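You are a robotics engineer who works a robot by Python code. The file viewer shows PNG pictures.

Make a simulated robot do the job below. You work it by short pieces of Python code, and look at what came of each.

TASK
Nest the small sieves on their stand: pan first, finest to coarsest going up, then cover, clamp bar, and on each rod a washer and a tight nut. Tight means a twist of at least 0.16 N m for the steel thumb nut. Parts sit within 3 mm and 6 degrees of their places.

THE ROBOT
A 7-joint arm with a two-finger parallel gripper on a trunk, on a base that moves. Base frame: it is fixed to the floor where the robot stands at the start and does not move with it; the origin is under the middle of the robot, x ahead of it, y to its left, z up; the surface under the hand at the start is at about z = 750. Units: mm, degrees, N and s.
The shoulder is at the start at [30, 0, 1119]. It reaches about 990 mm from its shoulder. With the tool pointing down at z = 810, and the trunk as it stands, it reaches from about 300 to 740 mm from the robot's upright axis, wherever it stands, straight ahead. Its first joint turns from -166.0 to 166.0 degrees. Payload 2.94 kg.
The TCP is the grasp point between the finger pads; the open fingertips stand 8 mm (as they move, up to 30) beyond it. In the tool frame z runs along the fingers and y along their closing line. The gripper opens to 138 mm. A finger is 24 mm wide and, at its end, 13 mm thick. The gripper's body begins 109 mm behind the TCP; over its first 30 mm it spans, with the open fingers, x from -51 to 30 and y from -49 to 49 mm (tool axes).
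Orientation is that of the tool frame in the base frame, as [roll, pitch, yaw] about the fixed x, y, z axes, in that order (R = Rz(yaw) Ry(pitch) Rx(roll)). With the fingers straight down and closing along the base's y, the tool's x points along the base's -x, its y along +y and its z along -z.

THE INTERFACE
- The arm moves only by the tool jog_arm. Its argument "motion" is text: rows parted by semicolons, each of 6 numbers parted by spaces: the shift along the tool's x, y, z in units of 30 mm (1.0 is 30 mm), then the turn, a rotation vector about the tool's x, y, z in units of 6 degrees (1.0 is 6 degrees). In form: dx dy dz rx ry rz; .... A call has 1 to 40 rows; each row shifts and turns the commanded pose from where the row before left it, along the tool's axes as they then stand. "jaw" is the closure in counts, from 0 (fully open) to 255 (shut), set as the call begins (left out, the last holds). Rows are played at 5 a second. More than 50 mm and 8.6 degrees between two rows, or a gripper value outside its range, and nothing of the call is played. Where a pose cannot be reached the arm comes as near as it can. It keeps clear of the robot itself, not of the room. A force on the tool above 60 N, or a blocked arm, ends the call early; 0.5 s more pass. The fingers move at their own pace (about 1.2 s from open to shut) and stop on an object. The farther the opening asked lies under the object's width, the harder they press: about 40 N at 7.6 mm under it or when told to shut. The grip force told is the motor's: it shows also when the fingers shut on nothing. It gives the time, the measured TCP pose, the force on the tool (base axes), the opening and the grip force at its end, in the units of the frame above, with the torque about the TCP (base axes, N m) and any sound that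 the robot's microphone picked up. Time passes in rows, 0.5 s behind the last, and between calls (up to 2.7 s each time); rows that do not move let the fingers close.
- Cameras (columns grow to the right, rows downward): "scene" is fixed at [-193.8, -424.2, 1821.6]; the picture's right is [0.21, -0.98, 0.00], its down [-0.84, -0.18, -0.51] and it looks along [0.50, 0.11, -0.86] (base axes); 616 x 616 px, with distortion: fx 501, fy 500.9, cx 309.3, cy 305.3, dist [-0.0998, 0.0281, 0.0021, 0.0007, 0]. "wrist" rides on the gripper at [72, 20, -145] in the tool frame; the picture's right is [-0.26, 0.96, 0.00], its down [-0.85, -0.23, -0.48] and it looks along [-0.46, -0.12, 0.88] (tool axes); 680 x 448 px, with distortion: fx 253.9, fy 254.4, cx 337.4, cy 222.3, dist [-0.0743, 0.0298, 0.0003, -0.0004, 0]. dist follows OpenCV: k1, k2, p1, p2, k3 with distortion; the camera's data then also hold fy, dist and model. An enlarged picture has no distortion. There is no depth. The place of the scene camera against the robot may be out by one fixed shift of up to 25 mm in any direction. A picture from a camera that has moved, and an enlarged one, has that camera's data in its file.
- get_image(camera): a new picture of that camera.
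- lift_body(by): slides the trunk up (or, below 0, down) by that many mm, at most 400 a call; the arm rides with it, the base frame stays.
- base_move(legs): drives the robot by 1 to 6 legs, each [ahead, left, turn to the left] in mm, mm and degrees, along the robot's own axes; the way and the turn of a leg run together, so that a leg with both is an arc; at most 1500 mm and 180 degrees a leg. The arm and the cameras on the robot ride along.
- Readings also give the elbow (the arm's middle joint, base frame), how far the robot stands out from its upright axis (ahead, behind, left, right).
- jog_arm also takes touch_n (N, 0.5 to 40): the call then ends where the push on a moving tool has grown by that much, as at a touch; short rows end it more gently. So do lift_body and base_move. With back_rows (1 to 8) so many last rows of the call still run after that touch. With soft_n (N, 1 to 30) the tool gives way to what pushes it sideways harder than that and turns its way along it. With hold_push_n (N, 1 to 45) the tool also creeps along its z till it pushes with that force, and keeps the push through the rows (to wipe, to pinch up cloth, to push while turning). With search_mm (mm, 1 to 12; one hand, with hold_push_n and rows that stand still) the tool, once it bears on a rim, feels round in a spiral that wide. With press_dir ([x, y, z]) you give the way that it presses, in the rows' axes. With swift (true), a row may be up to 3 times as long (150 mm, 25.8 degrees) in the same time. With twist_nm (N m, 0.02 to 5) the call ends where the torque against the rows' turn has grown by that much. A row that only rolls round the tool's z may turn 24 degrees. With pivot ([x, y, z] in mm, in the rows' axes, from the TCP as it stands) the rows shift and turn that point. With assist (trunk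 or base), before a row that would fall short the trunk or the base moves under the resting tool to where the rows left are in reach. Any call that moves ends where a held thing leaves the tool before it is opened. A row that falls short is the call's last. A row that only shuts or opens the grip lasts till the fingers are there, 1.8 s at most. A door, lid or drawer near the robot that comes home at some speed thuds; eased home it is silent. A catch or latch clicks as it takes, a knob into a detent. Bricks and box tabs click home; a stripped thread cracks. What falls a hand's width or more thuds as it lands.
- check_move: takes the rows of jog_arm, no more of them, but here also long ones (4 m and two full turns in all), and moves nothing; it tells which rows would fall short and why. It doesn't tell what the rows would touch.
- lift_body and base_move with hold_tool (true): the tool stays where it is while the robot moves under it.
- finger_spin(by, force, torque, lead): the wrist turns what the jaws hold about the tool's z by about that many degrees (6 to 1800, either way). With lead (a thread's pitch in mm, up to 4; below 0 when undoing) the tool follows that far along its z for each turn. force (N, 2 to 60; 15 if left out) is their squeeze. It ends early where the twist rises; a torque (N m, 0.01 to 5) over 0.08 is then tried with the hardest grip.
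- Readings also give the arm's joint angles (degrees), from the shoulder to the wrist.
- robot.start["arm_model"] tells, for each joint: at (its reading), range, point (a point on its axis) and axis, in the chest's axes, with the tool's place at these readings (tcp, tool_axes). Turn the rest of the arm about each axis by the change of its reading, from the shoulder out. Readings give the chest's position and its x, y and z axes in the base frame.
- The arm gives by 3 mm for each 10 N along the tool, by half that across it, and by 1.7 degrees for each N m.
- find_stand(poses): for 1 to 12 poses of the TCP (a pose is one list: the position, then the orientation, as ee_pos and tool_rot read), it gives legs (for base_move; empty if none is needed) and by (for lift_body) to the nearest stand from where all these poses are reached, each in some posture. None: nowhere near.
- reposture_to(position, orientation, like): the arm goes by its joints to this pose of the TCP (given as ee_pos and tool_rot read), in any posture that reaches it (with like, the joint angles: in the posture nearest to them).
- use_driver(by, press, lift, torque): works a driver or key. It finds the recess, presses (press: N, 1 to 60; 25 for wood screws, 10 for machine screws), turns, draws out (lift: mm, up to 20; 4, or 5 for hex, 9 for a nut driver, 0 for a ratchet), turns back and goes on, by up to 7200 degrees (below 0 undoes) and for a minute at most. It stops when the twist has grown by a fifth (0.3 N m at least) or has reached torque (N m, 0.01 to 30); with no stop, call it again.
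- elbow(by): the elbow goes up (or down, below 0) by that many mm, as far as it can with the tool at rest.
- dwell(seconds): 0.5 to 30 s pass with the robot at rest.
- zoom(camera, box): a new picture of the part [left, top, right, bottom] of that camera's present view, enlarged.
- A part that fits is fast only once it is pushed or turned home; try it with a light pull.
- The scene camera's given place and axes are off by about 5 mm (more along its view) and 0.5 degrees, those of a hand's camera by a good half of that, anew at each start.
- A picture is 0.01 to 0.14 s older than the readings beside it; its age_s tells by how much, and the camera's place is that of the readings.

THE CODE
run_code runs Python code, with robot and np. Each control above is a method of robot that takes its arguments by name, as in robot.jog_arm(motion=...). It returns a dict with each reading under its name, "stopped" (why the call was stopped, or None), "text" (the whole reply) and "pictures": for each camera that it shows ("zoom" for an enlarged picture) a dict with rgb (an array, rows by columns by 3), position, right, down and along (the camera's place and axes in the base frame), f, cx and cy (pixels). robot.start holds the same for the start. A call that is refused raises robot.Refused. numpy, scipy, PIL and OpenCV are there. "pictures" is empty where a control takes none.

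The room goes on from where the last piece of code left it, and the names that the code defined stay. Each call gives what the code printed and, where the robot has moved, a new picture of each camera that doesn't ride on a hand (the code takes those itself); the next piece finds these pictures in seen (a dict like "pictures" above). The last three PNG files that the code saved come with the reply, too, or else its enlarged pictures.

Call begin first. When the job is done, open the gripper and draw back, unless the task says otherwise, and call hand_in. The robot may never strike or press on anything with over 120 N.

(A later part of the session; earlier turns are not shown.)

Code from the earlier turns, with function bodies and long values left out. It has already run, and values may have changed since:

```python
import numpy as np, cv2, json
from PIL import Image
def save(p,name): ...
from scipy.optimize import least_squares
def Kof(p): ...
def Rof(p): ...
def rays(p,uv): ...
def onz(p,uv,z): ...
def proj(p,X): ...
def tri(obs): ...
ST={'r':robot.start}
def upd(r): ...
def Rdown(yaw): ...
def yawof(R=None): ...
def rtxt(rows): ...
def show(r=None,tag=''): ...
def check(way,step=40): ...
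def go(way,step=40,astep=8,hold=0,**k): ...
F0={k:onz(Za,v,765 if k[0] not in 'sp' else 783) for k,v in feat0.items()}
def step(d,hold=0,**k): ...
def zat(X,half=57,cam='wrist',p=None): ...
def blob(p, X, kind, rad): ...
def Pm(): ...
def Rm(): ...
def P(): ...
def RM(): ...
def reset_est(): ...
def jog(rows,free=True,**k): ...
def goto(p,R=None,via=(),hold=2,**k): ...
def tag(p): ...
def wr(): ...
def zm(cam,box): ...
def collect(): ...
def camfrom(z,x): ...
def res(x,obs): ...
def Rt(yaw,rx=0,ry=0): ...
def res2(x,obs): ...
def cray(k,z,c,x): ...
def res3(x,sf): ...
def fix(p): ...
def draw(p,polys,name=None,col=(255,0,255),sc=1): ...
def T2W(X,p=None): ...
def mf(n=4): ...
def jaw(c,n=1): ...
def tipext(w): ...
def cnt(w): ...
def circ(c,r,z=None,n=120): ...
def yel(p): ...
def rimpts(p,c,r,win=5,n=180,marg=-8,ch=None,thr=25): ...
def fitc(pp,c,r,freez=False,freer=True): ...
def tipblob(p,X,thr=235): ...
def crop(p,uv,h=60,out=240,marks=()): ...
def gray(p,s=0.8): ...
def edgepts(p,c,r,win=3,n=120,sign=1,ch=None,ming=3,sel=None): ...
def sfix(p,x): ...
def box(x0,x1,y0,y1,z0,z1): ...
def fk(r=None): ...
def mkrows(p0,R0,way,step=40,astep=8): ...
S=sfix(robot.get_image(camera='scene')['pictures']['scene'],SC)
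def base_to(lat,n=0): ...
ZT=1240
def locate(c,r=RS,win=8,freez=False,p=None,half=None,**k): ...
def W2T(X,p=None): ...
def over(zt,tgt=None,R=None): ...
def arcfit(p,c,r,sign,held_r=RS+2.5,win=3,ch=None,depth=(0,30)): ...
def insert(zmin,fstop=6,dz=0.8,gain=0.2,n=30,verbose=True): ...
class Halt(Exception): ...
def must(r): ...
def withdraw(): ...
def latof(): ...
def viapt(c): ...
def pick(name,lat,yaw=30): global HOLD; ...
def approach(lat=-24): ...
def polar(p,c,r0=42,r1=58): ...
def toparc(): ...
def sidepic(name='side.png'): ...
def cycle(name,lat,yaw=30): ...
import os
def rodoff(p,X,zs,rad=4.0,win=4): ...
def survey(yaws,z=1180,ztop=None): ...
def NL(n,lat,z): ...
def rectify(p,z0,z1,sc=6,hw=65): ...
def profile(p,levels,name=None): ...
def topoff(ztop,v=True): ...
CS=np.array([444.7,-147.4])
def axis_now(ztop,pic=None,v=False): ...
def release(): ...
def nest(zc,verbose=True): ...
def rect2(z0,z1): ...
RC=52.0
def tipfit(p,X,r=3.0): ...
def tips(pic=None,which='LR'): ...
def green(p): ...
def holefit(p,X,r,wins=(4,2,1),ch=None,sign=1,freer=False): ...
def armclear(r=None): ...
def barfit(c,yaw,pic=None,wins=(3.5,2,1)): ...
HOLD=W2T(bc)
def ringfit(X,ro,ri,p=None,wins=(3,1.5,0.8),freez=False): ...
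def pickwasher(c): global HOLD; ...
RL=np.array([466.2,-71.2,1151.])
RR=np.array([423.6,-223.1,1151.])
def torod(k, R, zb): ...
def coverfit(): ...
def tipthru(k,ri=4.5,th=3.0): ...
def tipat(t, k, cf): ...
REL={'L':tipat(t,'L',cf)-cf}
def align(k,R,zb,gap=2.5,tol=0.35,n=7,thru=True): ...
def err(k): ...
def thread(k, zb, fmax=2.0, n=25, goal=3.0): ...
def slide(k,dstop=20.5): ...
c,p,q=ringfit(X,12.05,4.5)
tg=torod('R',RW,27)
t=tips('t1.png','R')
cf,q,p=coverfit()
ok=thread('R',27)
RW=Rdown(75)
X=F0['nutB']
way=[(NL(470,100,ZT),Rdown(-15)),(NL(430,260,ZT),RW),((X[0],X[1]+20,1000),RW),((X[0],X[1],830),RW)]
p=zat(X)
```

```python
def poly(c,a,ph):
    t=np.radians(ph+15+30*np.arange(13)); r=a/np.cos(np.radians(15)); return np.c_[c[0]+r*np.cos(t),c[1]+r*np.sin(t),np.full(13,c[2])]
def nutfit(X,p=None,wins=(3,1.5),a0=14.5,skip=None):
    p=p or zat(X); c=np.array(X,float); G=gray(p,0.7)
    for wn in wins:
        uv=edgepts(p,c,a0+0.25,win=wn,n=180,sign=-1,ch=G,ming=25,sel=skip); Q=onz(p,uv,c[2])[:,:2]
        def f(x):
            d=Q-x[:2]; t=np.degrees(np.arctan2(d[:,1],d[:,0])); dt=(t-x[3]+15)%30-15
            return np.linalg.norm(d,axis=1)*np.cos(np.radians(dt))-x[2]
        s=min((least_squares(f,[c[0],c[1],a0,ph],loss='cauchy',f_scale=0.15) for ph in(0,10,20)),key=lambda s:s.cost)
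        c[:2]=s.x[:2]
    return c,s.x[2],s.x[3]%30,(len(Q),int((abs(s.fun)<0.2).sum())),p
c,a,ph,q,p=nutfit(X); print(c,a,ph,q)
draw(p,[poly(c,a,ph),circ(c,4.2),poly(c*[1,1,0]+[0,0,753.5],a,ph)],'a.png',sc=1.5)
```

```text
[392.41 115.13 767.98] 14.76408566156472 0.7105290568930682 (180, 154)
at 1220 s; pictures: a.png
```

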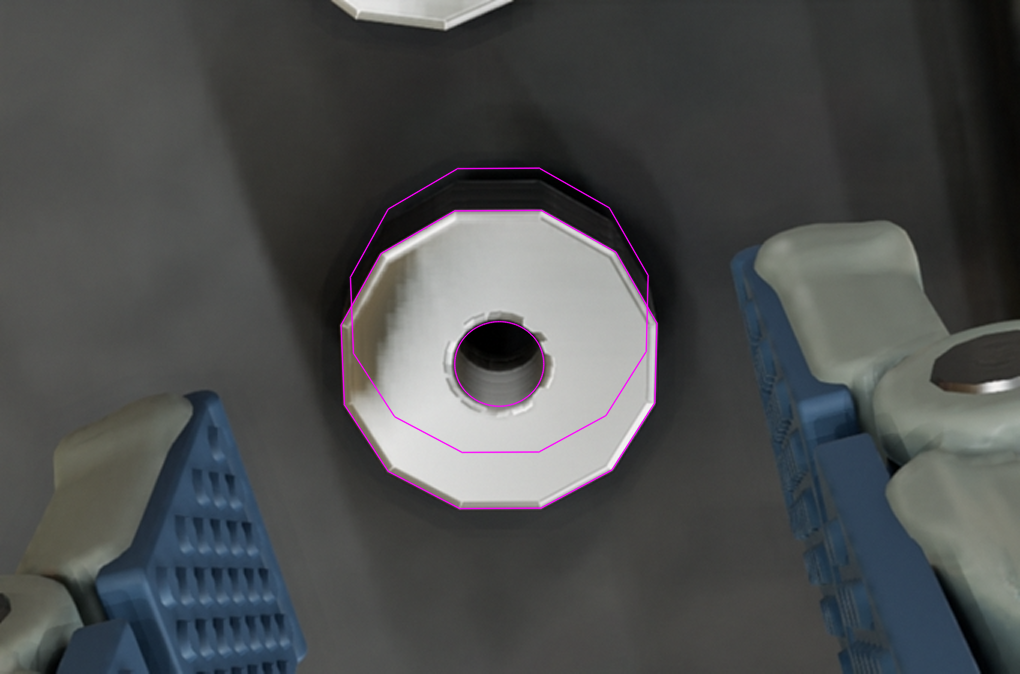

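```python
def picknut(c,yaw):
    global HOLD
    R=Rdown(yaw); c=c.copy(); c[2]=767.7
    must(goto((c[0],c[1],805),R,step=8,touch_n=3)); c,a,ph,q,p=nutfit(c); print(c,a,ph,q)
    must(goto((c[0],c[1],786),R,step=3,touch_n=3))
    for i in range(4):
        c,a,ph,q,p=nutfit(c); h=W2T(c); print(h,Pm()[2],a,ph,q)
        if (abs(h[1])<0.7 and abs(h[0])<0.6) or i==3: break
        must(goto(P()*[0,0,0]+[c[0],c[1],786],R,touch_n=3))
    im=draw(p,[poly(c,a,ph)])
    jaw(cnt(25)); r=jog([np.zeros(6)]*3); print('grip',r['gripper_width'],r['grip_force'],r['mean force'])
    must(step((0,0,40),hold=2,step=8)); print(mf(6))
    c,a,ph,q,p=nutfit(T2W(h)); HOLD=W2T(c); print('held',HOLD,a,ph,q)
    Image.fromarray(np.vstack([im,draw(p,[poly(c,a,ph),circ(c,4.2)])])).save('a.png')
picknut(c,90.7); show()
```

```text
[392.11 114.46 767.7 ] 14.690352958379787 0.6598417293233858 (180, 180)
[ 0.   -0.22 18.47] 786.6 14.678315765228662 0.6835429517024749 (180, 180)
grip 27.9 11.6 [-0.02, 0.17, -0.25]
[ 0.19  0.15 -0.61]
held [ 0.57 -0.3  18.47] 14.680634198925379 24.391006703158737 (180, 125)
 t 1227.4 pos [390.3, 113.8, 825.9] rot [179.8, 0.1, -89.2] F [1.0, -0.2, -0.1] T [0.01, -0.04, 0.0] w 27.9 g 11.4 stop None
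at 1227 s; pictures: scene, a.png
```

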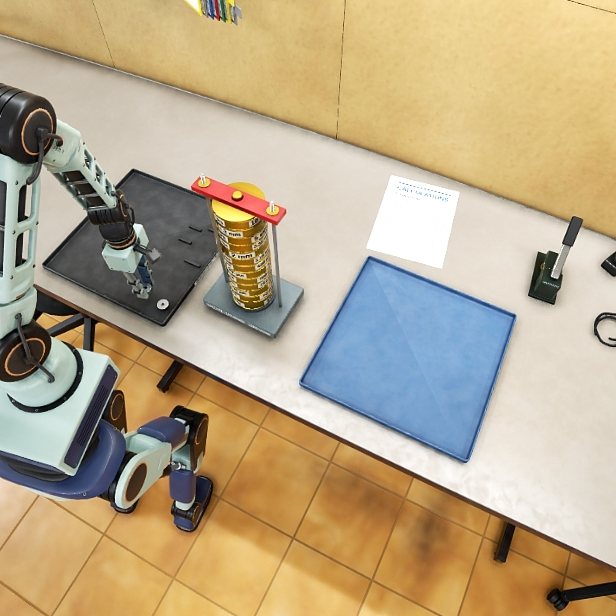

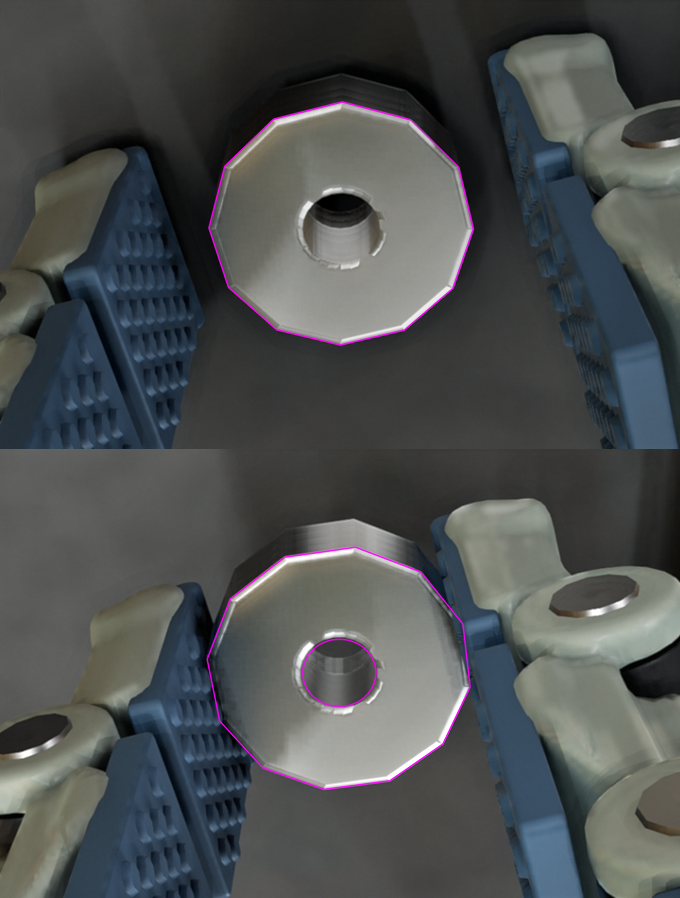

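```python
r=jaw(cnt(22)); r=jog([np.zeros(6)]*2); show()
c,a,ph,q,p=nutfit(T2W(HOLD)); HOLD=W2T(c); print('held',HOLD,a,ph,q)
RW=Rdown(75)
def torod(k,R,zb,hov=62,Rmid=None):
    X=RL if k=='L' else RR
    c=P(); must(go([((c[0],c[1]+20,1000),None),(NL(430,260,ZT),Rmid if Rmid is not None else R),(NL(450,200,ZT),R)],step=30,hold=0))
    must(goto(over(ZT+10,X[:2],R),R,step=30))
    must(goto(over(1151+zb+hov,X[:2],R),R,step=10,touch_n=3))
    t=tips('t1.png',k); cf,q,p=coverfit(); rel=tipat(t,k,cf)-cf; print('far',t[k]-X,t['s'+k],'rel',rel,REL[k],q); return t[k],rel
tg,rel=torod('L',RW,32.5); save(zat(T2W(HOLD)),'a.png')
```

```text
t 1228.7 pos [390.3, 113.8, 825.6] rot [179.8, 0.1, -89.2] F [0.4, 0.4, -1.2] T [0.02, 0.0, -0.01] w 27.9 g 23.5 stop None
held [ 0.57 -0.29 18.47] 14.681231342919867 24.480013296847332 (180, 122)
far [ 0.1 -1.4  0. ] 19.6 rel [21.25 75.55 36.  ] [21.08 75.82 36.  ] (136, 135, 0.05)
at 1235 s; pictures: scene, t1.png, a.png
```

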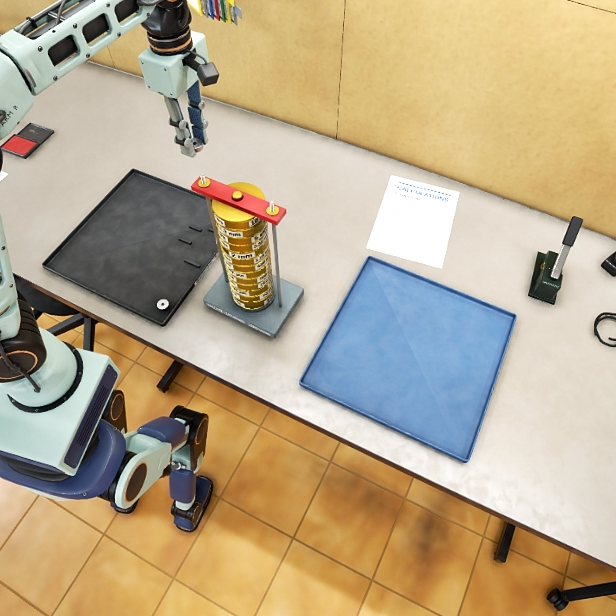

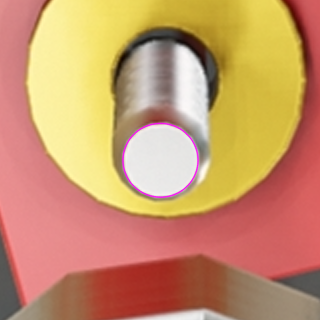

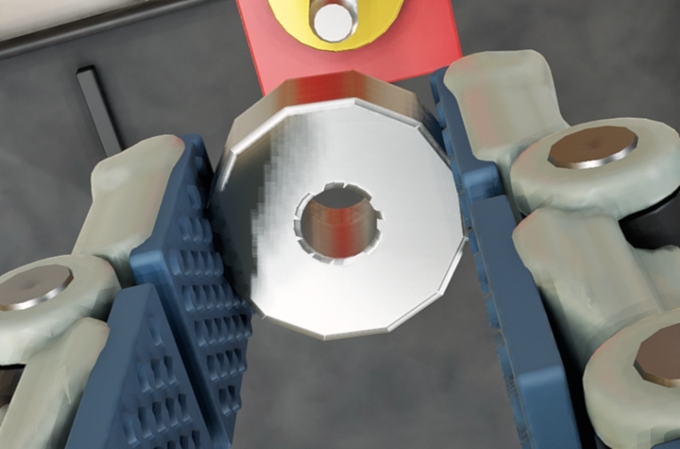

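```python
REL['L']=(REL['L']+rel)/2
ZB=HOLD[2]+14.0
must(goto(over(1151+ZB+2.5,tg[:2],RW),RW,step=4,touch_n=2.5)); mf(3)
def seatnut(k,zb,n=22,fgoal=3.0):
    for i in range(n):
        e=err(k); f=np.array(ST['r']['mean force']); depth=e[2]+(zb-HOLD[2]); L=np.linalg.norm(e[:2])
        print('e',e[:2],'depth %.1f'%depth,'F',f)
        if f[2]>fgoal and L<0.7: return True
        if depth>8: return True
        lat=0.6*e[:2]*min(1,1.2/max(L,1e-6)) if L>0.25 else np.zeros(2)
        dz=0.6 if f[2]>fgoal else (-0.7 if (L<0.7 or depth<-1.5) else 0)
        must(jog(mkrows(P(),RM(),[(P()+[lat[0],lat[1],dz],None)])+[np.zeros(6)]*4,free=False))
    return False
print(seatnut('L',ZB)); print(ST['r']['text'])
save(zat(T2W(HOLD)),'a.png'); u,v=proj(S,RL); save(zm('scene',[u-52,v-52,u+52,v+52]),'b.png')
```

```text
e [0.45 0.04] depth -2.6 F [-0.05  0.02 -0.58]
e [0.43 0.04] depth -1.3 F [-0.06  0.23 -0.76]
e [ 0.6  -0.92] depth -0.2 F [ 0.19  0.28 -0.33]
e [-0.26  0.24] depth -0.8 F [ 0.15 -0.02 -0.42]
e [-0.13 -0.71] depth 0.3 F [-0.03 -0.15 -0.42]
e [-0.32 -0.26] depth -0.0 F [ 0.14  0.26 -0.61]
e [-0.3  -0.26] depth -0.0 F [ 0.1   0.2  -0.34]
e [0.02 0.16] depth 1.1 F [0.7  1.35 0.09]
e [0.13 0.17] depth 2.2 F [ 0.36  1.21 -0.41]
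e [0.1  0.18] depth 2.2 F [-0.06  0.24 -0.42]
e [-0.43  0.25] depth 3.4 F [ 0.63  2.13 -0.37]
e [-0.42  0.25] depth 3.4 F [ 0.6   2.72 -0.63]
e [0.23 0.11] depth 4.3 F [1.47 1.51 0.26]
e [0.28 0.11] depth 5.4 F [ 0.19  0.58 -0.37]
e [-0.11  0.13] depth 6.6 F [ 0.39  2.06 -0.56]
e [-0.13  0.14] depth 6.6 F [ 0.38  2.31 -0.38]
e [0.02 0.17] depth 7.6 F [ 0.1   1.12 -0.35]
e [-0.11  0.21] depth 7.6 F [ 0.16  0.18 -0.42]
e [-0.11  0.19] depth 8.8 F [-0.01 -0.07 -0.75]
True
t: 1259.4
ee_pos: [466.8, -72.2, 1174.8]
tool_rot: [-179.8, 0.1, -104.9]
ft_force: [0.2, 0.4, -1.0]
mean force: [-0.01, -0.07, -0.75]
torque: [0.01, -0.02, -0.01]
gripper_width: 27.9
grip_force: 23.4
joint angles: [48.9, 11.9, 25.7, 87.5, -5.1, 81.6, -99.4]
elbow: [147.0, 75.3, 1464.2]
joints allow a turn about the tool's z of: [280.0, -110.0]
trunk travel left (down, up): [-338.0, 116.0]
robot x, y, heading: [39.6, 144.7, -1.4]
stands out: [486.0, 283.0, 283.0, 299.0]
chest position: [38.9, 148.0, 1117.5]
chest axes: [[0.9997, -0.0239, 0.0], [0.0239, 0.9997, 0.0], [0.0, 0.0, 1.0]]
at 1259 s; pictures: scene, a.png, b.png
```

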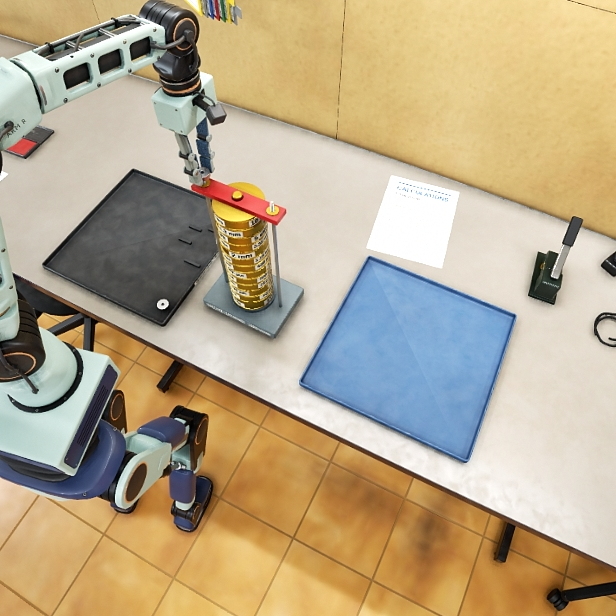

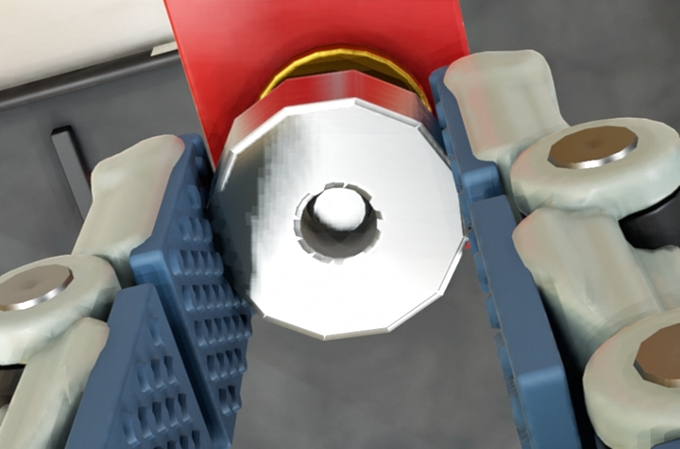

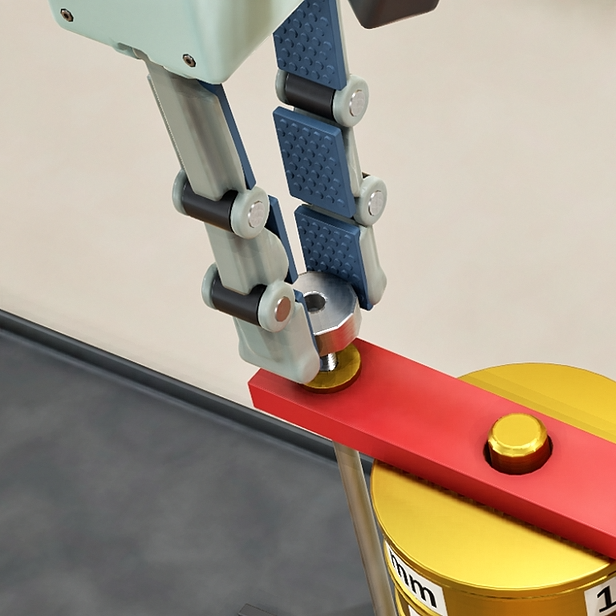

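```python
def lowernut(k,zb,fgoal=3.0,n=25):
    for i in range(n):
        e=err(k); f=np.array(ST['r']['mean force']); depth=e[2]+(zb-HOLD[2])
        print('e',e[:2],'depth %.1f'%depth,'F',f,ST['r']['torque'],Pm()[2], [l for l in ST['r']['text'].split('\n') if 'sound' in l or 'click' in l])
        if f[2]>fgoal or depth>22: return depth
        lat=np.clip(np.where(abs(f[:2])>0.7,f[:2],0)*0.15,-0.4,0.4)
        must(jog(mkrows(P(),RM(),[(P()+[lat[0],lat[1],-1.0],None)])+[np.zeros(6)]*4,free=False))
d=lowernut('L',ZB)
save(zat(T2W(HOLD)),'a.png'); u,v=proj(S,RL); save(zm('scene',[u-52,v-52,u+52,v+52]),'b.png')
```

```text
e [-0.1   0.19] depth 8.8 F [-0.01 -0.07 -0.75] [0.01, -0.02, -0.01] 1174.8 []
e [0.27 0.01] depth 10.0 F [ 0.94  0.65 -0.58] [0.04, -0.04, -0.02] 1171.7 []
e [0.14 0.09] depth 10.2 F [ 0.16  2.3  -0.07] [0.07, 0.04, -0.01] 1171.6 []
e [0.07 0.14] depth 11.2 F [-0.02  1.05 -0.19] [0.01, -0.02, -0.01] 1172.4 []
e [0.   0.13] depth 12.3 F [ 0.39  0.59 -0.48] [-0.01, -0.01, 0.0] 1172.1 []
e [-0.14 -0.01] depth 13.5 F [-0.2  0.4 -0.5] [-0.01, 0.02, 0.03] 1170.0 []
e [-0.19 -0.35] depth 15.2 F [-0.06  1.06 -1.26] [0.08, 0.04, -0.01] 1168.0 []
e [-0.25 -0.35] depth 15.2 F [ 2.07  0.81 -0.27] [0.04, 0.04, 0.02] 1168.0 []
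e [-0.16 -0.34] depth 15.1 F [ 1.57 -1.45  2.65] [0.03, 0.03, -0.01] 1168.0 []
e [-0.17 -0.33] depth 15.1 F [1.47 0.09 4.51] [0.06, 0.04, -0.02] 1168.0 []
at 1269 s; pictures: scene, a.png, b.png
```

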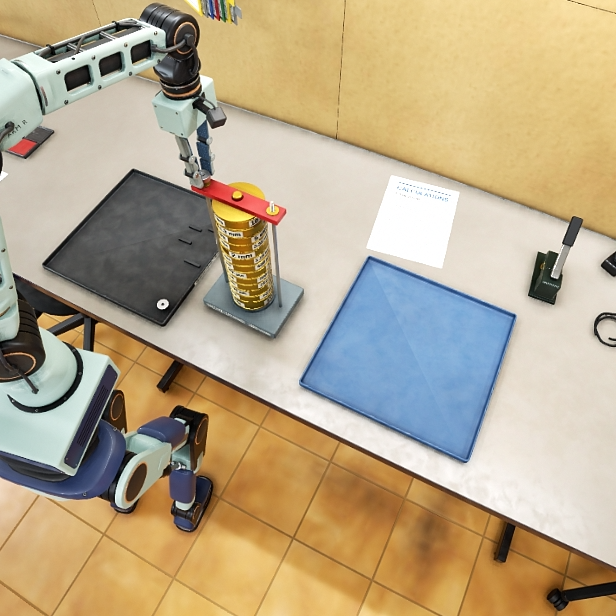

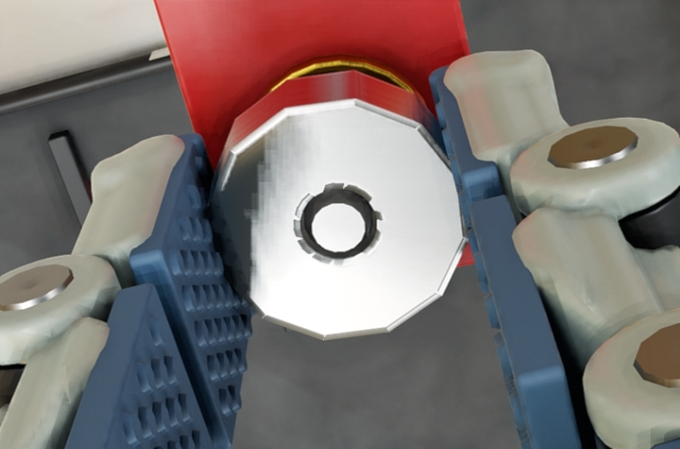

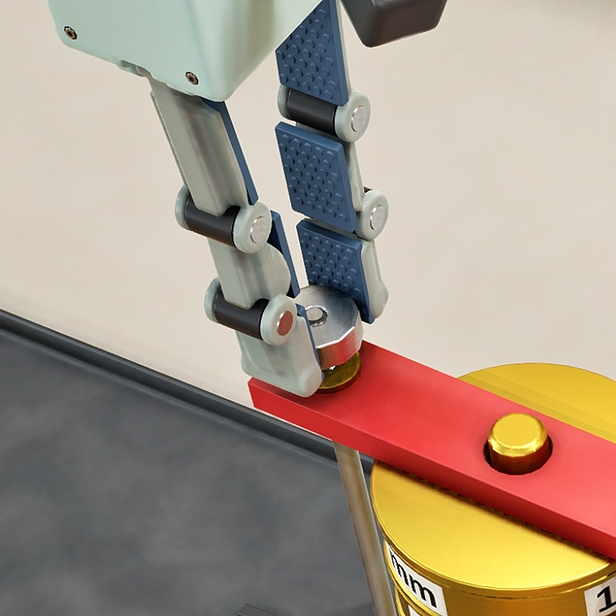

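```python
step((0.2,0,0.5),hold=3,free=False); print(ST['r']['mean force'])
def turn(deg,lead=1.25,per=10,hold=3,**k):
    n=int(np.ceil(abs(deg)/per)); d=deg/n
    rows=[np.array([0,0,lead*d/360/30,0,0,d/6])]*n+[np.zeros(6)]*hold
    r=jog(rows,free=False,**k); return r
for i in range(4):
    r=turn(45,twist_nm=0.15); print(round(yawof(Rm()),1),Pm(),r.get('mean force'),r['torque'],r['stopped'],r['gripper_width'])
    if r['stopped']: break
print(r['text'])
save(zat(T2W(HOLD)),'a.png'); u,v=proj(S,RL); save(zm('scene',[u-52,v-52,u+52,v+52]),'b.png')
```

```text
[1.07, 0.01, 4.62]
30.2 [ 465.9  -70.9 1167.8] [0.5, -0.81, 2.85] [0.01, 0.07, 0.03] None 27.6
-14.9 [ 466.4  -72.4 1168.7] [0.22, -1.19, 2.82] [0.0, 0.03, 0.06] None 27.6
-59.8 [ 466.1  -72.8 1168.5] [1.09, -2.19, 2.87] [0.02, -0.01, 0.05] None 27.6
-104.8 [ 465.   -72.1 1167.7] [-0.41, -3.85, 4.9] [-0.04, 0.07, 0.02] None 27.6
t: 1277.0
ee_pos: [465.0, -72.1, 1167.7]
tool_rot: [-179.9, 0.1, 75.2]
ft_force: [0.7, -5.2, 4.5]
mean force: [-0.41, -3.85, 4.9]
torque: [-0.04, 0.07, 0.02]
gripper_width: 27.6
grip_force: 23.2
joint angles: [30.5, 11.2, 3.8, 88.3, -1.0, 80.6, 76.8]
elbow: [158.1, 94.1, 1465.2]
joints allow a turn about the tool's z of: [100.0, -300.0]
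trunk travel left (down, up): [-338.0, 116.0]
robot x, y, heading: [39.6, 144.7, -1.4]
stands out: [490.0, 283.0, 283.0, 283.0]
chest position: [38.5, 147.7, 1117.5]
chest axes: [[0.9997, -0.024, 0.0004], [0.024, 0.9997, 0.0004], [-0.0004, -0.0004, 1.0]]
at 1277 s; pictures: scene, a.png, b.png
```

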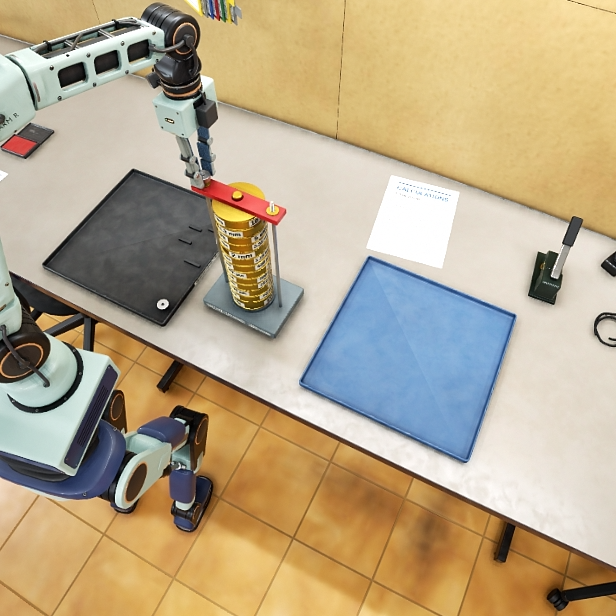

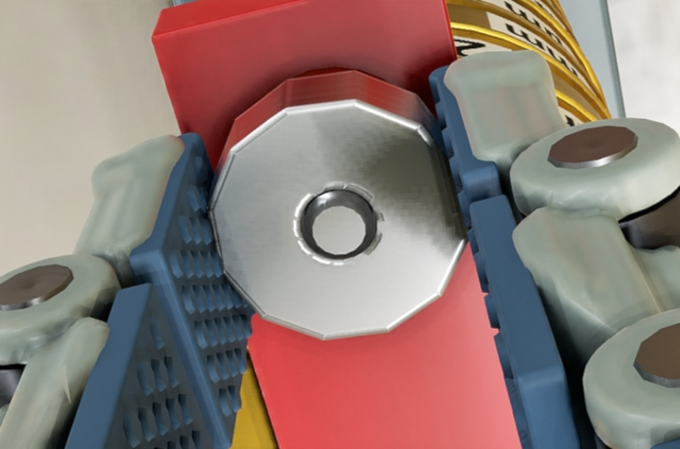

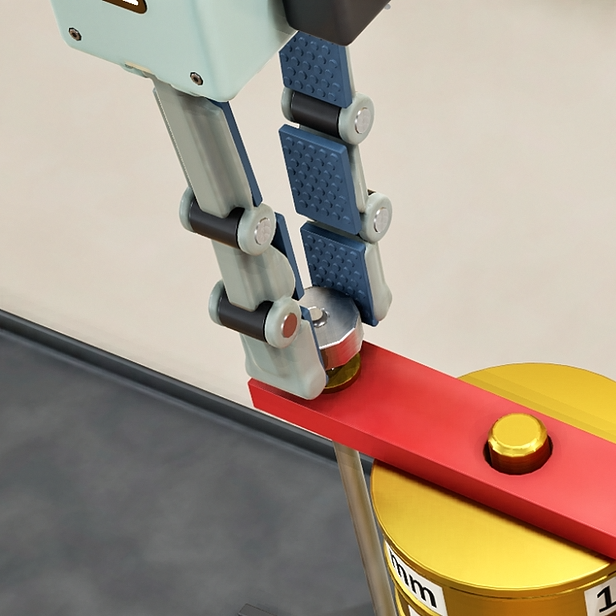

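```python
def nutheight(k,pic=None,hz=None):
    # height of the rod's tip over the nut's top face, from parallax
    X=(RL if k=='L' else RR); hz=HOLD[2] if hz is None else hz
    g=np.r_[X[:2],Pm()[2]-hz]; g[2]+=P()[2]-Pm()[2]
    p=zat(g); G=gray(p,0.7); c,a,ph,q,_=nutfit(g,p=p)
    o=p['position']; best=[]
    t,s_=tipfit(p,c+[0,0,max(1.0,1151-(Pm()[2]-hz))])
    v=t-o; u=(c-o)[:2]; L=np.linalg.norm(u); u/=L; z=o[2]+v[2]*L/(v[:2]@u)
    if pic: Image.fromarray(crop(p,proj(p,c),h=170,out=500,marks=[proj(p,poly(c,a,ph)),proj(p,circ(t,3))])).save(pic)
    return round(float(z-c[2]),2),round(float(ph),1),q,round(float(s_),1),round(float(a),2),c
step((0,-0.6,0),hold=3,free=False); print(ST['r']['mean force'])
for i in range(4):
    step((0,0,1),hold=3,free=False); f=ST['r']['mean force']; print(P()[2],Pm()[2],f)
    if f[2]<-3: break
step((0,0,-1.2),hold=3,free=False); print(ST['r']['mean force'])
print(nutheight('L','a.png'))
```

```text
[-0.35, -2.57, 4.94]
1166.5295234384892 1167.8 [-0.68, -2.32, 0.61]
1167.5295234384892 1167.8 [-2.25, -0.58, -2.28]
1168.5295234384892 1167.8 [-2.76, -0.46, -4.49]
[-2.92, -0.94, -0.62]
(1.91, 8.7, (177, 135), 18.7, 14.48, array([ 466.83,  -71.53, 1148.86]))
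at 1282 s; pictures: scene, a.png
```

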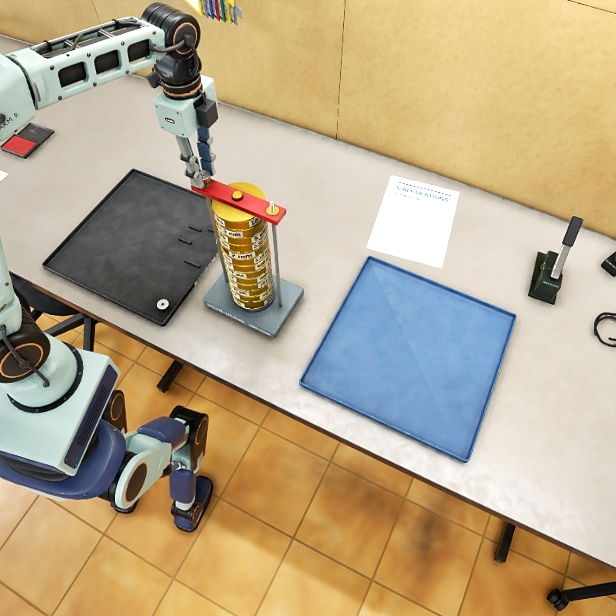

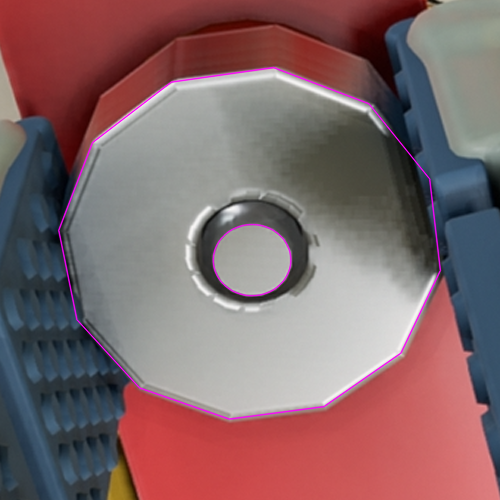

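```python
jaw(cnt(38)); jog([np.zeros(6)]*2); reset_est()
must(goto((RL[0],RL[1],1167.3),Rdown(-15))); must(goto((RL[0],RL[1],1167.3),Rdown(45)))
def centre(k,zt,n=4,tol=0.6):
    for i in range(n):
        t=tips(None,k); h=W2T(t[k]); e=RM()@np.array([h[0]-0.2,h[1]+0.3,0]); print(' centre err',e[:2],t['s'+k],Pm())
        if np.linalg.norm(e)<tol or i==n-1: break
        must(goto(np.r_[P()[:2]+0.7*e[:2],zt],None))
centre('L',1167.3)
print(nutheight('L'))
r=upd(robot.finger_spin(by=1080,force=12,lead=1.25)); reset_est(); print(r['text'])
print(nutheight('L','a.png'))
u,v=proj(S,RL); save(zm('scene',[u-52,v-52,u+52,v+52]),'b.png')
```

```text
centre err [ 0.36 -1.24] 24.7 [ 468.   -71.8 1166.4]
 centre err [-0.19  0.38] 24.4 [ 468.   -72.1 1166.8]
(2.52, 9.2, (180, 101), 25.8, 14.42, array([ 467.19,  -72.24, 1148.69]))
t: 1344.9
ee_pos: [465.6, -71.9, 1163.5]
tool_rot: [179.8, -0.9, 44.8]
ft_force: [0.2, -0.1, 0.2]
mean force: [-0.16, 0.04, 0.18]
torque: [-0.04, -0.04, 0.01]
gripper_width: 44.4
grip_force: 0.1
joint angles: [12.5, 11.3, -18.2, 89.4, 4.4, 79.5, 102.7]
elbow: [167.8, 113.0, 1465.2]
trunk travel left (down, up): [-337.0, 116.0]
robot x, y, heading: [39.6, 144.7, -1.4]
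stands out: [518.0, 283.0, 283.0, 283.0]
chest position: [38.8, 148.0, 1117.7]
chest axes: [[0.9997, -0.0239, 0.0], [0.0239, 0.9997, 0.0], [0.0, 0.0, 1.0]]
fingers rolled: 1080.0
strokes: 7
(5.42, 9.2, (180, 136), 6.4, 14.63, array([ 465.09,  -71.62, 1145.03]))
at 1345 s; pictures: scene, a.png, b.png
```

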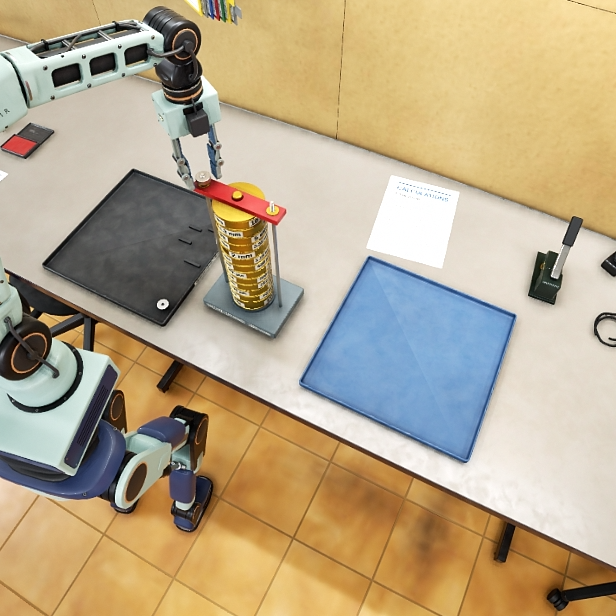

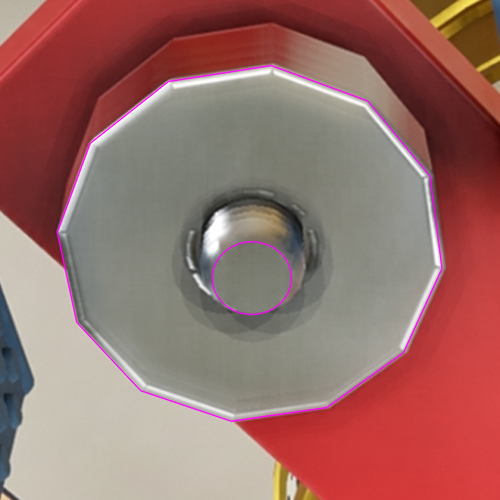

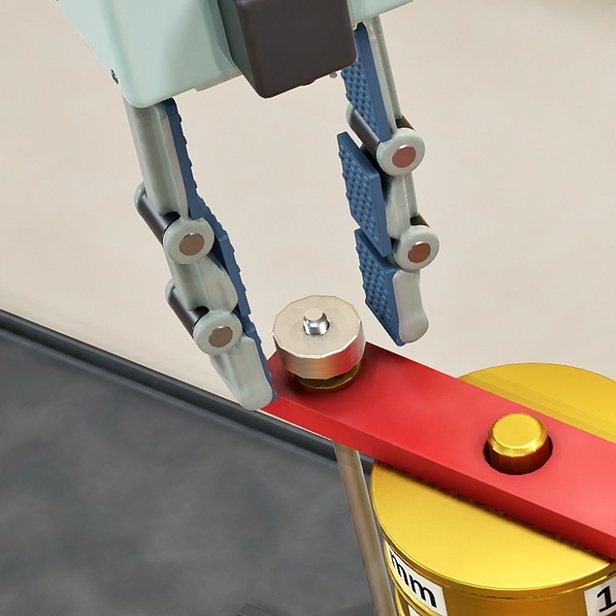

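```python
must(goto((RL[0],RL[1],1200),Rdown(45),step=10,touch_n=4)); must(goto((RL[0],RL[1],ZT),Rdown(45)))
RW=Rdown(75); X=F0['nutA']
way=[(NL(430,260,ZT),RW),((X[0]+10,X[1]+50,1000),RW),((X[0],X[1],830),RW)]
print(check(way)); must(go(way,hold=2,jaw=cnt(40))); print(armclear(),ST['r']['joint angles'])
c,a,ph,q,p=nutfit(X); print(c,a,ph,q); draw(p,[poly(c,a,ph)],'b.png')
yw=(ph+6.3-75+15)%30-15+75-12.6*0; yw=(ph-6.3-75+15)%30-15+75; print(yw)
picknut(c,yw); r=jaw(cnt(22)); r=jog([np.zeros(6)]*2); show()
c,a,ph,q,p=nutfit(T2W(HOLD)); HOLD=W2T(c); print('held',HOLD,a,ph,q)
```

```text
Traceback (most recent call last):
  File "code83", line 2, in <module>
    must(goto((RL[0],RL[1],1200),Rdown(45),step=10,touch_n=4)); must(goto((RL[0],RL[1],ZT),Rdown(45)))
         ~~~~^^^^^^^^^^^^^^^^^^^^^^^^^^^^^^^^^^^^^^^^^^^^^^^^
  File "code9", line 28, in goto
    return go(list(via)+[(p,R)],hold=hold,**k)
  File "code4", line 37, in go
    rows=mkrows(P(),RM(),way,step,astep)+[np.zeros(6)]*hold
         ~~~~~~^^^^^^^^^^^^^^^^^^^^^^^^^
  File "code21", line 20, in mkrows
    assert np.degrees(np.linalg.norm(Rot.from_matrix(R.T@Rq).as_rotvec()))<150,'turn too big'
           ^^^^^^^^^^^^^^^^^^^^^^^^^^^^^^^^^^^^^^^^^^^^^^^^^^^^^^^^^^^^^^^^^^^
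AssertionError: turn too big
at 1345 s; pictures: none, as the robot has not moved
```

```python
y0=yawof(); print(y0)
must(goto(np.r_[P()[:2],1200],None,step=10,touch_n=4)); must(goto((RL[0],RL[1],ZT),Rdown(y0+80)))
RW=Rdown(75); X=F0['nutA']
way=[(NL(450,150,ZT),Rdown(10)),(NL(430,260,ZT),RW),((X[0]+10,X[1]+50,1000),RW),((X[0],X[1],830),RW)]
print(check(way)); must(go(way,hold=2,jaw=cnt(40))); print(armclear(),ST['r']['joint angles'])
c,a,ph,q,p=nutfit(X); print(c,a,ph,q); draw(p,[poly(c,a,ph)],'b.png')
yw=(ph+6.3-75+15)%30-15+75; print(yw)
picknut(c,yw); r=jaw(cnt(22)); r=jog([np.zeros(6)]*2); show()
c,a,ph,q,p=nutfit(T2W(HOLD)); HOLD=W2T(c); print('held',HOLD,a,ph,q)
```

```text
-135.20314147621855
every row is in reach
est reset; off by [-2.76  1.52  2.8 ] [-0.2  0.1  0.2]
117 [14.5, 24.6, 2.2, 138.8, -3.5, 16.8, -85.2]
[374.04  72.46 767.99] 14.691627718337179 23.68337309609153 (180, 155)
89.98337309609153
[374.83  72.43 767.7 ] 14.760529130251216 23.564970225552646 (180, 180)
[-0.4   1.13 17.31] 783.1 14.757326873429749 23.60204626177008 (180, 180)
[ 0.3   0.28 18.07] 785.1 14.708969714751364 23.584757796006514 (180, 180)
grip 27.5 11.3 [0.32, -0.15, 0.16]
[-0.05  0.1  -0.41]
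held [ 0.27 -0.39 18.07] 14.663320633319026 23.040666097126184 (179, 127)
 t 1366.3 pos [374.1, 71.7, 824.0] rot [-179.9, 0.0, -89.6] F [-0.1, -0.1, -1.1] T [0.0, 0.01, -0.04] w 27.5 g 23.3 stop None
held [ 0.27 -0.38 18.07] 14.664296912031949 23.087227776878557 (179, 121)
at 1366 s; pictures: scene, b.png, a.png
```

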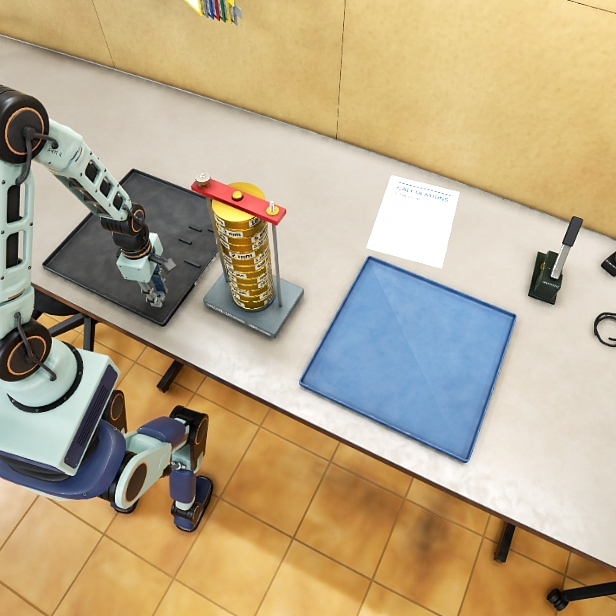

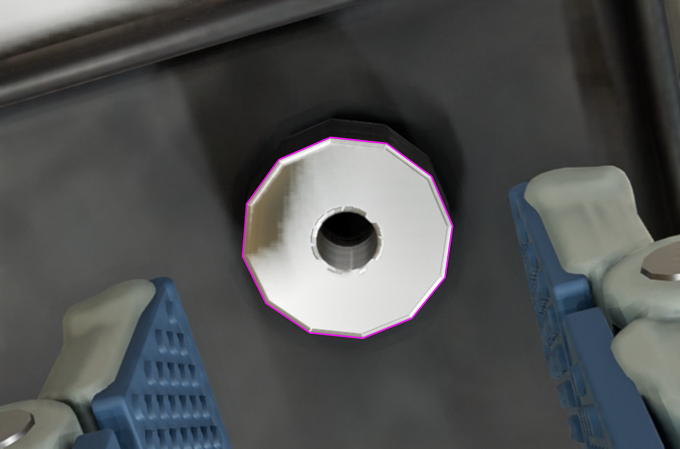

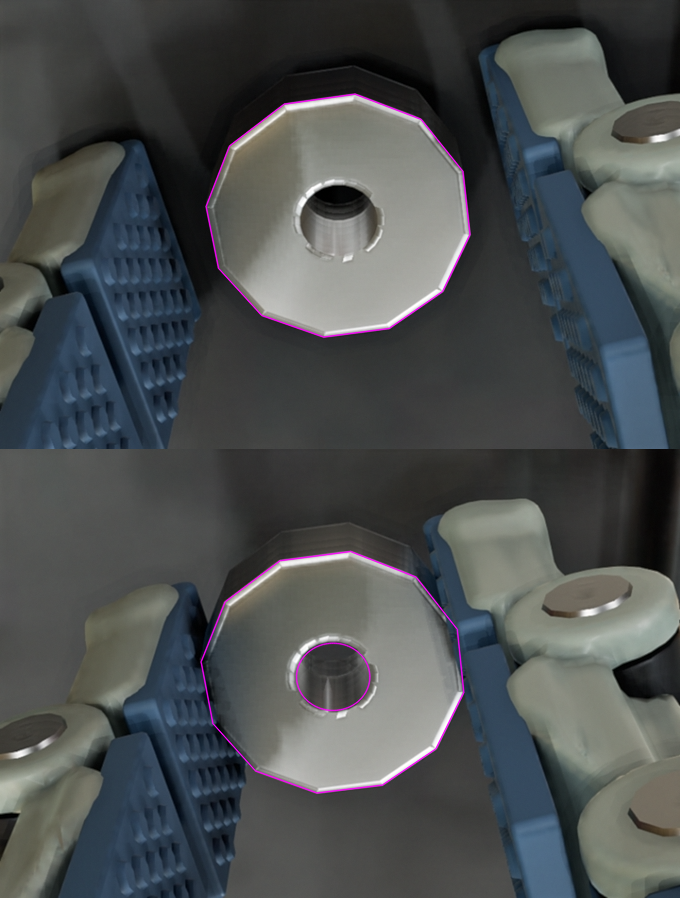

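```python
c=P(); must(go([((c[0]+10,c[1]+60,950),None),(NL(430,260,ZT),Rdown(40)),(NL(450,230,ZT),Rdown(-40))],step=30,hold=1))
must(base_to(-24))
RW=Rdown(-105); ZB=HOLD[2]+14.0
must(goto(over(ZT+10,RR[:2],RW),RW,step=30)); must(goto(over(1151+ZB+62,RR[:2],RW),RW,step=10,touch_n=3))
t=tips('t1.png','R'); cf,q,p=coverfit(); rel=tipat(t,'R',cf)-cf; print('far',t['R']-RR,t['sR'],'rel',rel,REL['R'],q); tg=t['R']
assert np.linalg.norm(rel-REL['R'])<1.2
REL['R']=(REL['R']+2*rel)/3
must(goto(over(1151+ZB+2.5,tg[:2],RW),RW,step=4,touch_n=2.5)); mf(3)
ok=seatnut('R',ZB,n=30); print(ok)
if ok: d=lowernut('R',ZB)
print(ST['r']['text'])
save(zat(T2W(HOLD)),'a.png'); u,v=proj(S,RR); save(zm('scene',[u-52,v-52,u+52,v+52]),'b.png')
```

```text
base [-9.4, -17.7, -1.2] want [ -6.36 -23.14] ee [451.4, -63.4, 1241.5] [179.9, -0.2, 140.6] stop None t 1374.1
far [-0.1   1.95  0.  ] 13.0 rel [-21.19 -75.78  36.  ] [-21.17 -75.85  36.  ] (137, 136, 0.05)
e [0.83 0.21] depth -2.4 F [-0.1  -0.01 -0.53]
e [-0.39 -0.03] depth -1.9 F [ 0.1  -0.15 -0.65]
e [-0.41 -0.  ] depth -0.7 F [-0.18 -0.21 -0.68]
e [-0.41 -0.01] depth -0.7 F [-0.29  0.04 -0.67]
e [-0.4   0.04] depth 0.5 F [-0.11 -0.31 -0.38]
e [0.54 0.16] depth 0.9 F [-0.14 -0.26 -0.62]
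e [ 0.23 -0.13] depth 1.1 F [-1.14 -1.47 -0.4 ]
e [ 0.09 -0.16] depth 2.2 F [-0.36 -0.68 -0.34]
e [ 0.42 -0.17] depth 3.4 F [-0.31 -2.16 -0.52]
e [ 0.46 -0.26] depth 4.5 F [-0.24 -1.07 -0.09]
e [-0.33 -0.04] depth 4.9 F [-0.6  -0.47 -0.29]
e [-0.33 -0.04] depth 6.0 F [-0.02 -0.03 -0.56]
e [-0.35 -0.03] depth 6.1 F [-0.06 -0.1  -0.59]
e [ 0.01 -0.08] depth 7.0 F [ 0.08 -0.13 -0.35]
e [-0.03 -0.03] depth 7.8 F [ 0.01  0.19 -0.43]
e [-0.05 -0.04] depth 7.8 F [-0.03 -0.42 -0.62]
e [0.77 0.27] depth 9.0 F [ 0.27  0.12 -0.43]
True
e [0.76 0.26] depth 9.0 F [ 0.27  0.12 -0.43] [0.02, -0.04, -0.04] 1173.9 []
e [0.73 0.32] depth 9.9 F [ 0.17  0.05 -0.37] [0.03, 0.02, -0.03] 1172.5 []
e [0.67 0.32] depth 11.1 F [ 0.23 -0.14 -0.56] [0.0, -0.03, 0.0] 1172.6 []
e [0.65 0.29] depth 12.3 F [-0.01  0.01 -0.63] [0.03, 0.02, 0.01] 1170.5 []
e [0.63 0.31] depth 12.2 F [-0.11 -0.18 -0.56] [-0.02, -0.01, 0.02] 1170.5 []
e [0.58 0.35] depth 13.5 F [ 0.15  0.   -0.56] [0.0, -0.04, -0.02] 1169.3 []
e [0.19 0.45] depth 15.4 F [ 0.73  0.17 -2.36] [-0.01, -0.03, -0.03] 1168.6 []
e [0.16 0.44] depth 15.4 F [ 0.05 -0.13 -0.02] [-0.02, -0.03, -0.03] 1168.6 []
e [0.18 0.45] depth 15.4 F [ 0.07 -0.04  2.69] [0.02, -0.01, -0.02] 1168.6 []
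e [0.15 0.45] depth 15.4 F [0.96 0.02 4.64] [0.01, 0.03, -0.04] 1168.6 []
t: 1409.0
ee_pos: [423.1, -223.0, 1168.6]
tool_rot: [179.9, -0.2, 74.9]
ft_force: [1.2, 0.1, 4.2]
mean force: [0.96, 0.02, 4.64]
torque: [0.01, 0.03, -0.04]
gripper_width: 27.5
grip_force: 23.8
joint angles: [19.2, 10.4, -7.8, 89.5, 1.7, 80.2, 76.9]
elbow: [112.4, -58.8, 1462.7]
joints allow a turn about the tool's z of: [100.0, -250.0]
trunk travel left (down, up): [-337.0, 116.0]
robot x, y, heading: [-9.5, -18.0, -1.2]
stands out: [492.0, 283.0, 283.0, 283.0]
chest position: [-8.4, -20.4, 1115.8]
chest axes: [[0.9998, -0.0193, 0.0003], [0.0193, 0.9998, -0.0001], [-0.0003, 0.0001, 1.0]]
at 1409 s; pictures: scene, t1.png, a.png, b.png
```

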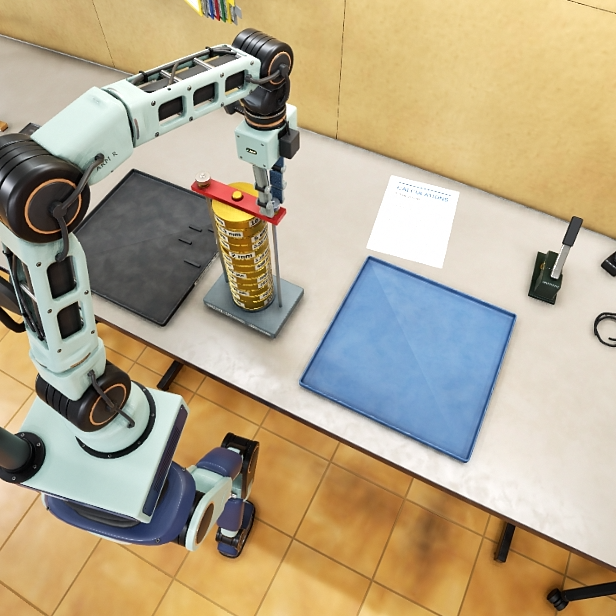

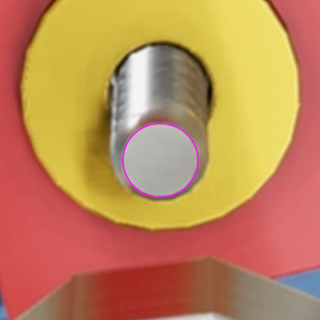

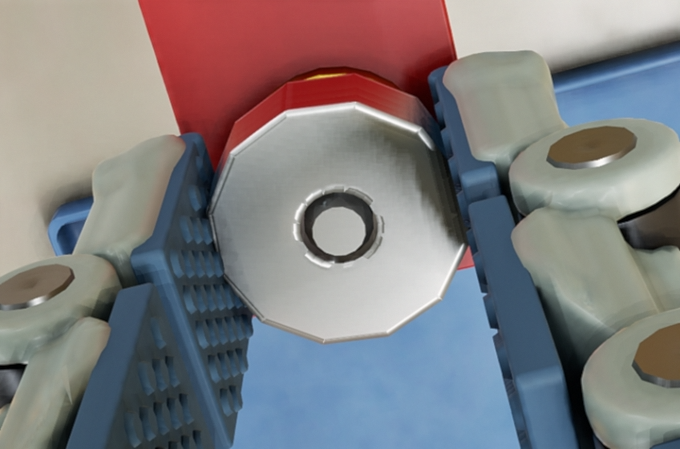

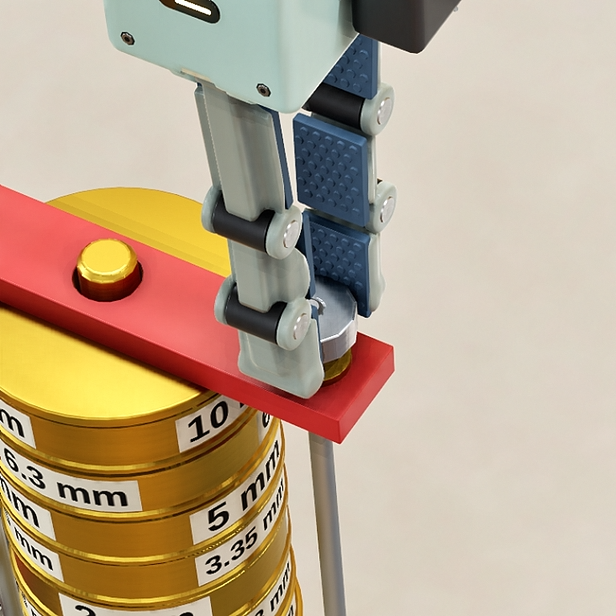

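```python
step((0.1,0,0.5),hold=3,free=False); print(ST['r']['mean force'])
for i in range(2):
    r=turn(36,twist_nm=0.15); print(round(yawof(Rm()),1),Pm(),r.get('mean force'),r['torque'],r['stopped'],r['gripper_width'])
    if r['stopped']: break
for i in range(5):
    step((0,0,1),hold=3,free=False); f=ST['r']['mean force']; print(P()[2],Pm()[2],f)
    if f[2]<-3: break
assert f[2]<-3
step((0,0,-1.2),hold=3,free=False); print(ST['r']['mean force'])
print(nutheight('R'))
jaw(cnt(38)); jog([np.zeros(6)]*2); reset_est()
must(goto((RR[0],RR[1],1167.6),Rdown(-70))); must(goto((RR[0],RR[1],1167.6),Rdown(33)))
centre('R',1167.6)
print(nutheight('R'))
r=upd(robot.finger_spin(by=1260,force=12,lead=1.25)); reset_est(); print(r['text'])
print(nutheight('R','a.png'))
u,v=proj(S,np.r_[CS,1130]); save(zm('scene',[u-52,v-52,u+52,v+52]),'b.png')
```

```text
[0.34, -0.05, 4.47]
-140.7 [ 422.8 -222.8 1168.4] [0.36, -0.03, 4.22] [0.02, 0.05, 0.06] None 27.5
-177.0 [ 423.5 -221.7 1167.4] [0.07, 0.1, 2.66] [0.0, 0.06, 0.02] None 27.5
1166.3294596560397 1167.4 [0.38, 0.07, 2.77]
1167.3294596560397 1167.4 [-0.06, -0.33, 0.17]
1168.3294596560397 1167.4 [-0.16, 0.7, -4.78]
[-1.13, 0.52, -3.32]
(1.05, 26.0, (177, 129), 17.1, 14.58, array([ 423.99, -221.33, 1149.06]))
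 centre err [-0.25  2.15] 27.2 [ 423.4 -224.1 1166.8]
 centre err [0.07 0.86] 27.2 [ 423.7 -222.7 1167.6]
 centre err [ 0.08 -0.5 ] 27.1 [ 423.9 -222.2 1168. ]
(2.17, 26.5, (180, 143), 26.8, 14.31, array([ 423.32, -222.58, 1149.63]))
t: 1491.7
ee_pos: [422.2, -220.9, 1162.6]
tool_rot: [179.2, -0.5, 32.5]
ft_force: [0.8, 0.3, -0.7]
mean force: [0.08, -0.05, -0.31]
torque: [-0.01, 0.01, -0.01]
gripper_width: 44.3
grip_force: 0.1
joint angles: [6.7, 10.1, -21.9, 91.4, 3.9, 78.3, 117.3]
elbow: [112.2, -47.2, 1464.8]
trunk travel left (down, up): [-337.0, 116.0]
robot x, y, heading: [-9.5, -18.0, -1.2]
stands out: [524.0, 283.0, 283.0, 283.0]
chest position: [-8.2, -20.5, 1115.8]
chest axes: [[0.9998, -0.0193, 0.0], [0.0193, 0.9998, 0.0], [0.0, 0.0, 1.0]]
fingers rolled: 1260.0
strokes: 8
(5.83, 24.4, (178, 153), 8.9, 14.59, array([ 422.09, -220.72, 1144.53]))
at 1492 s; pictures: scene, a.png, b.png
```

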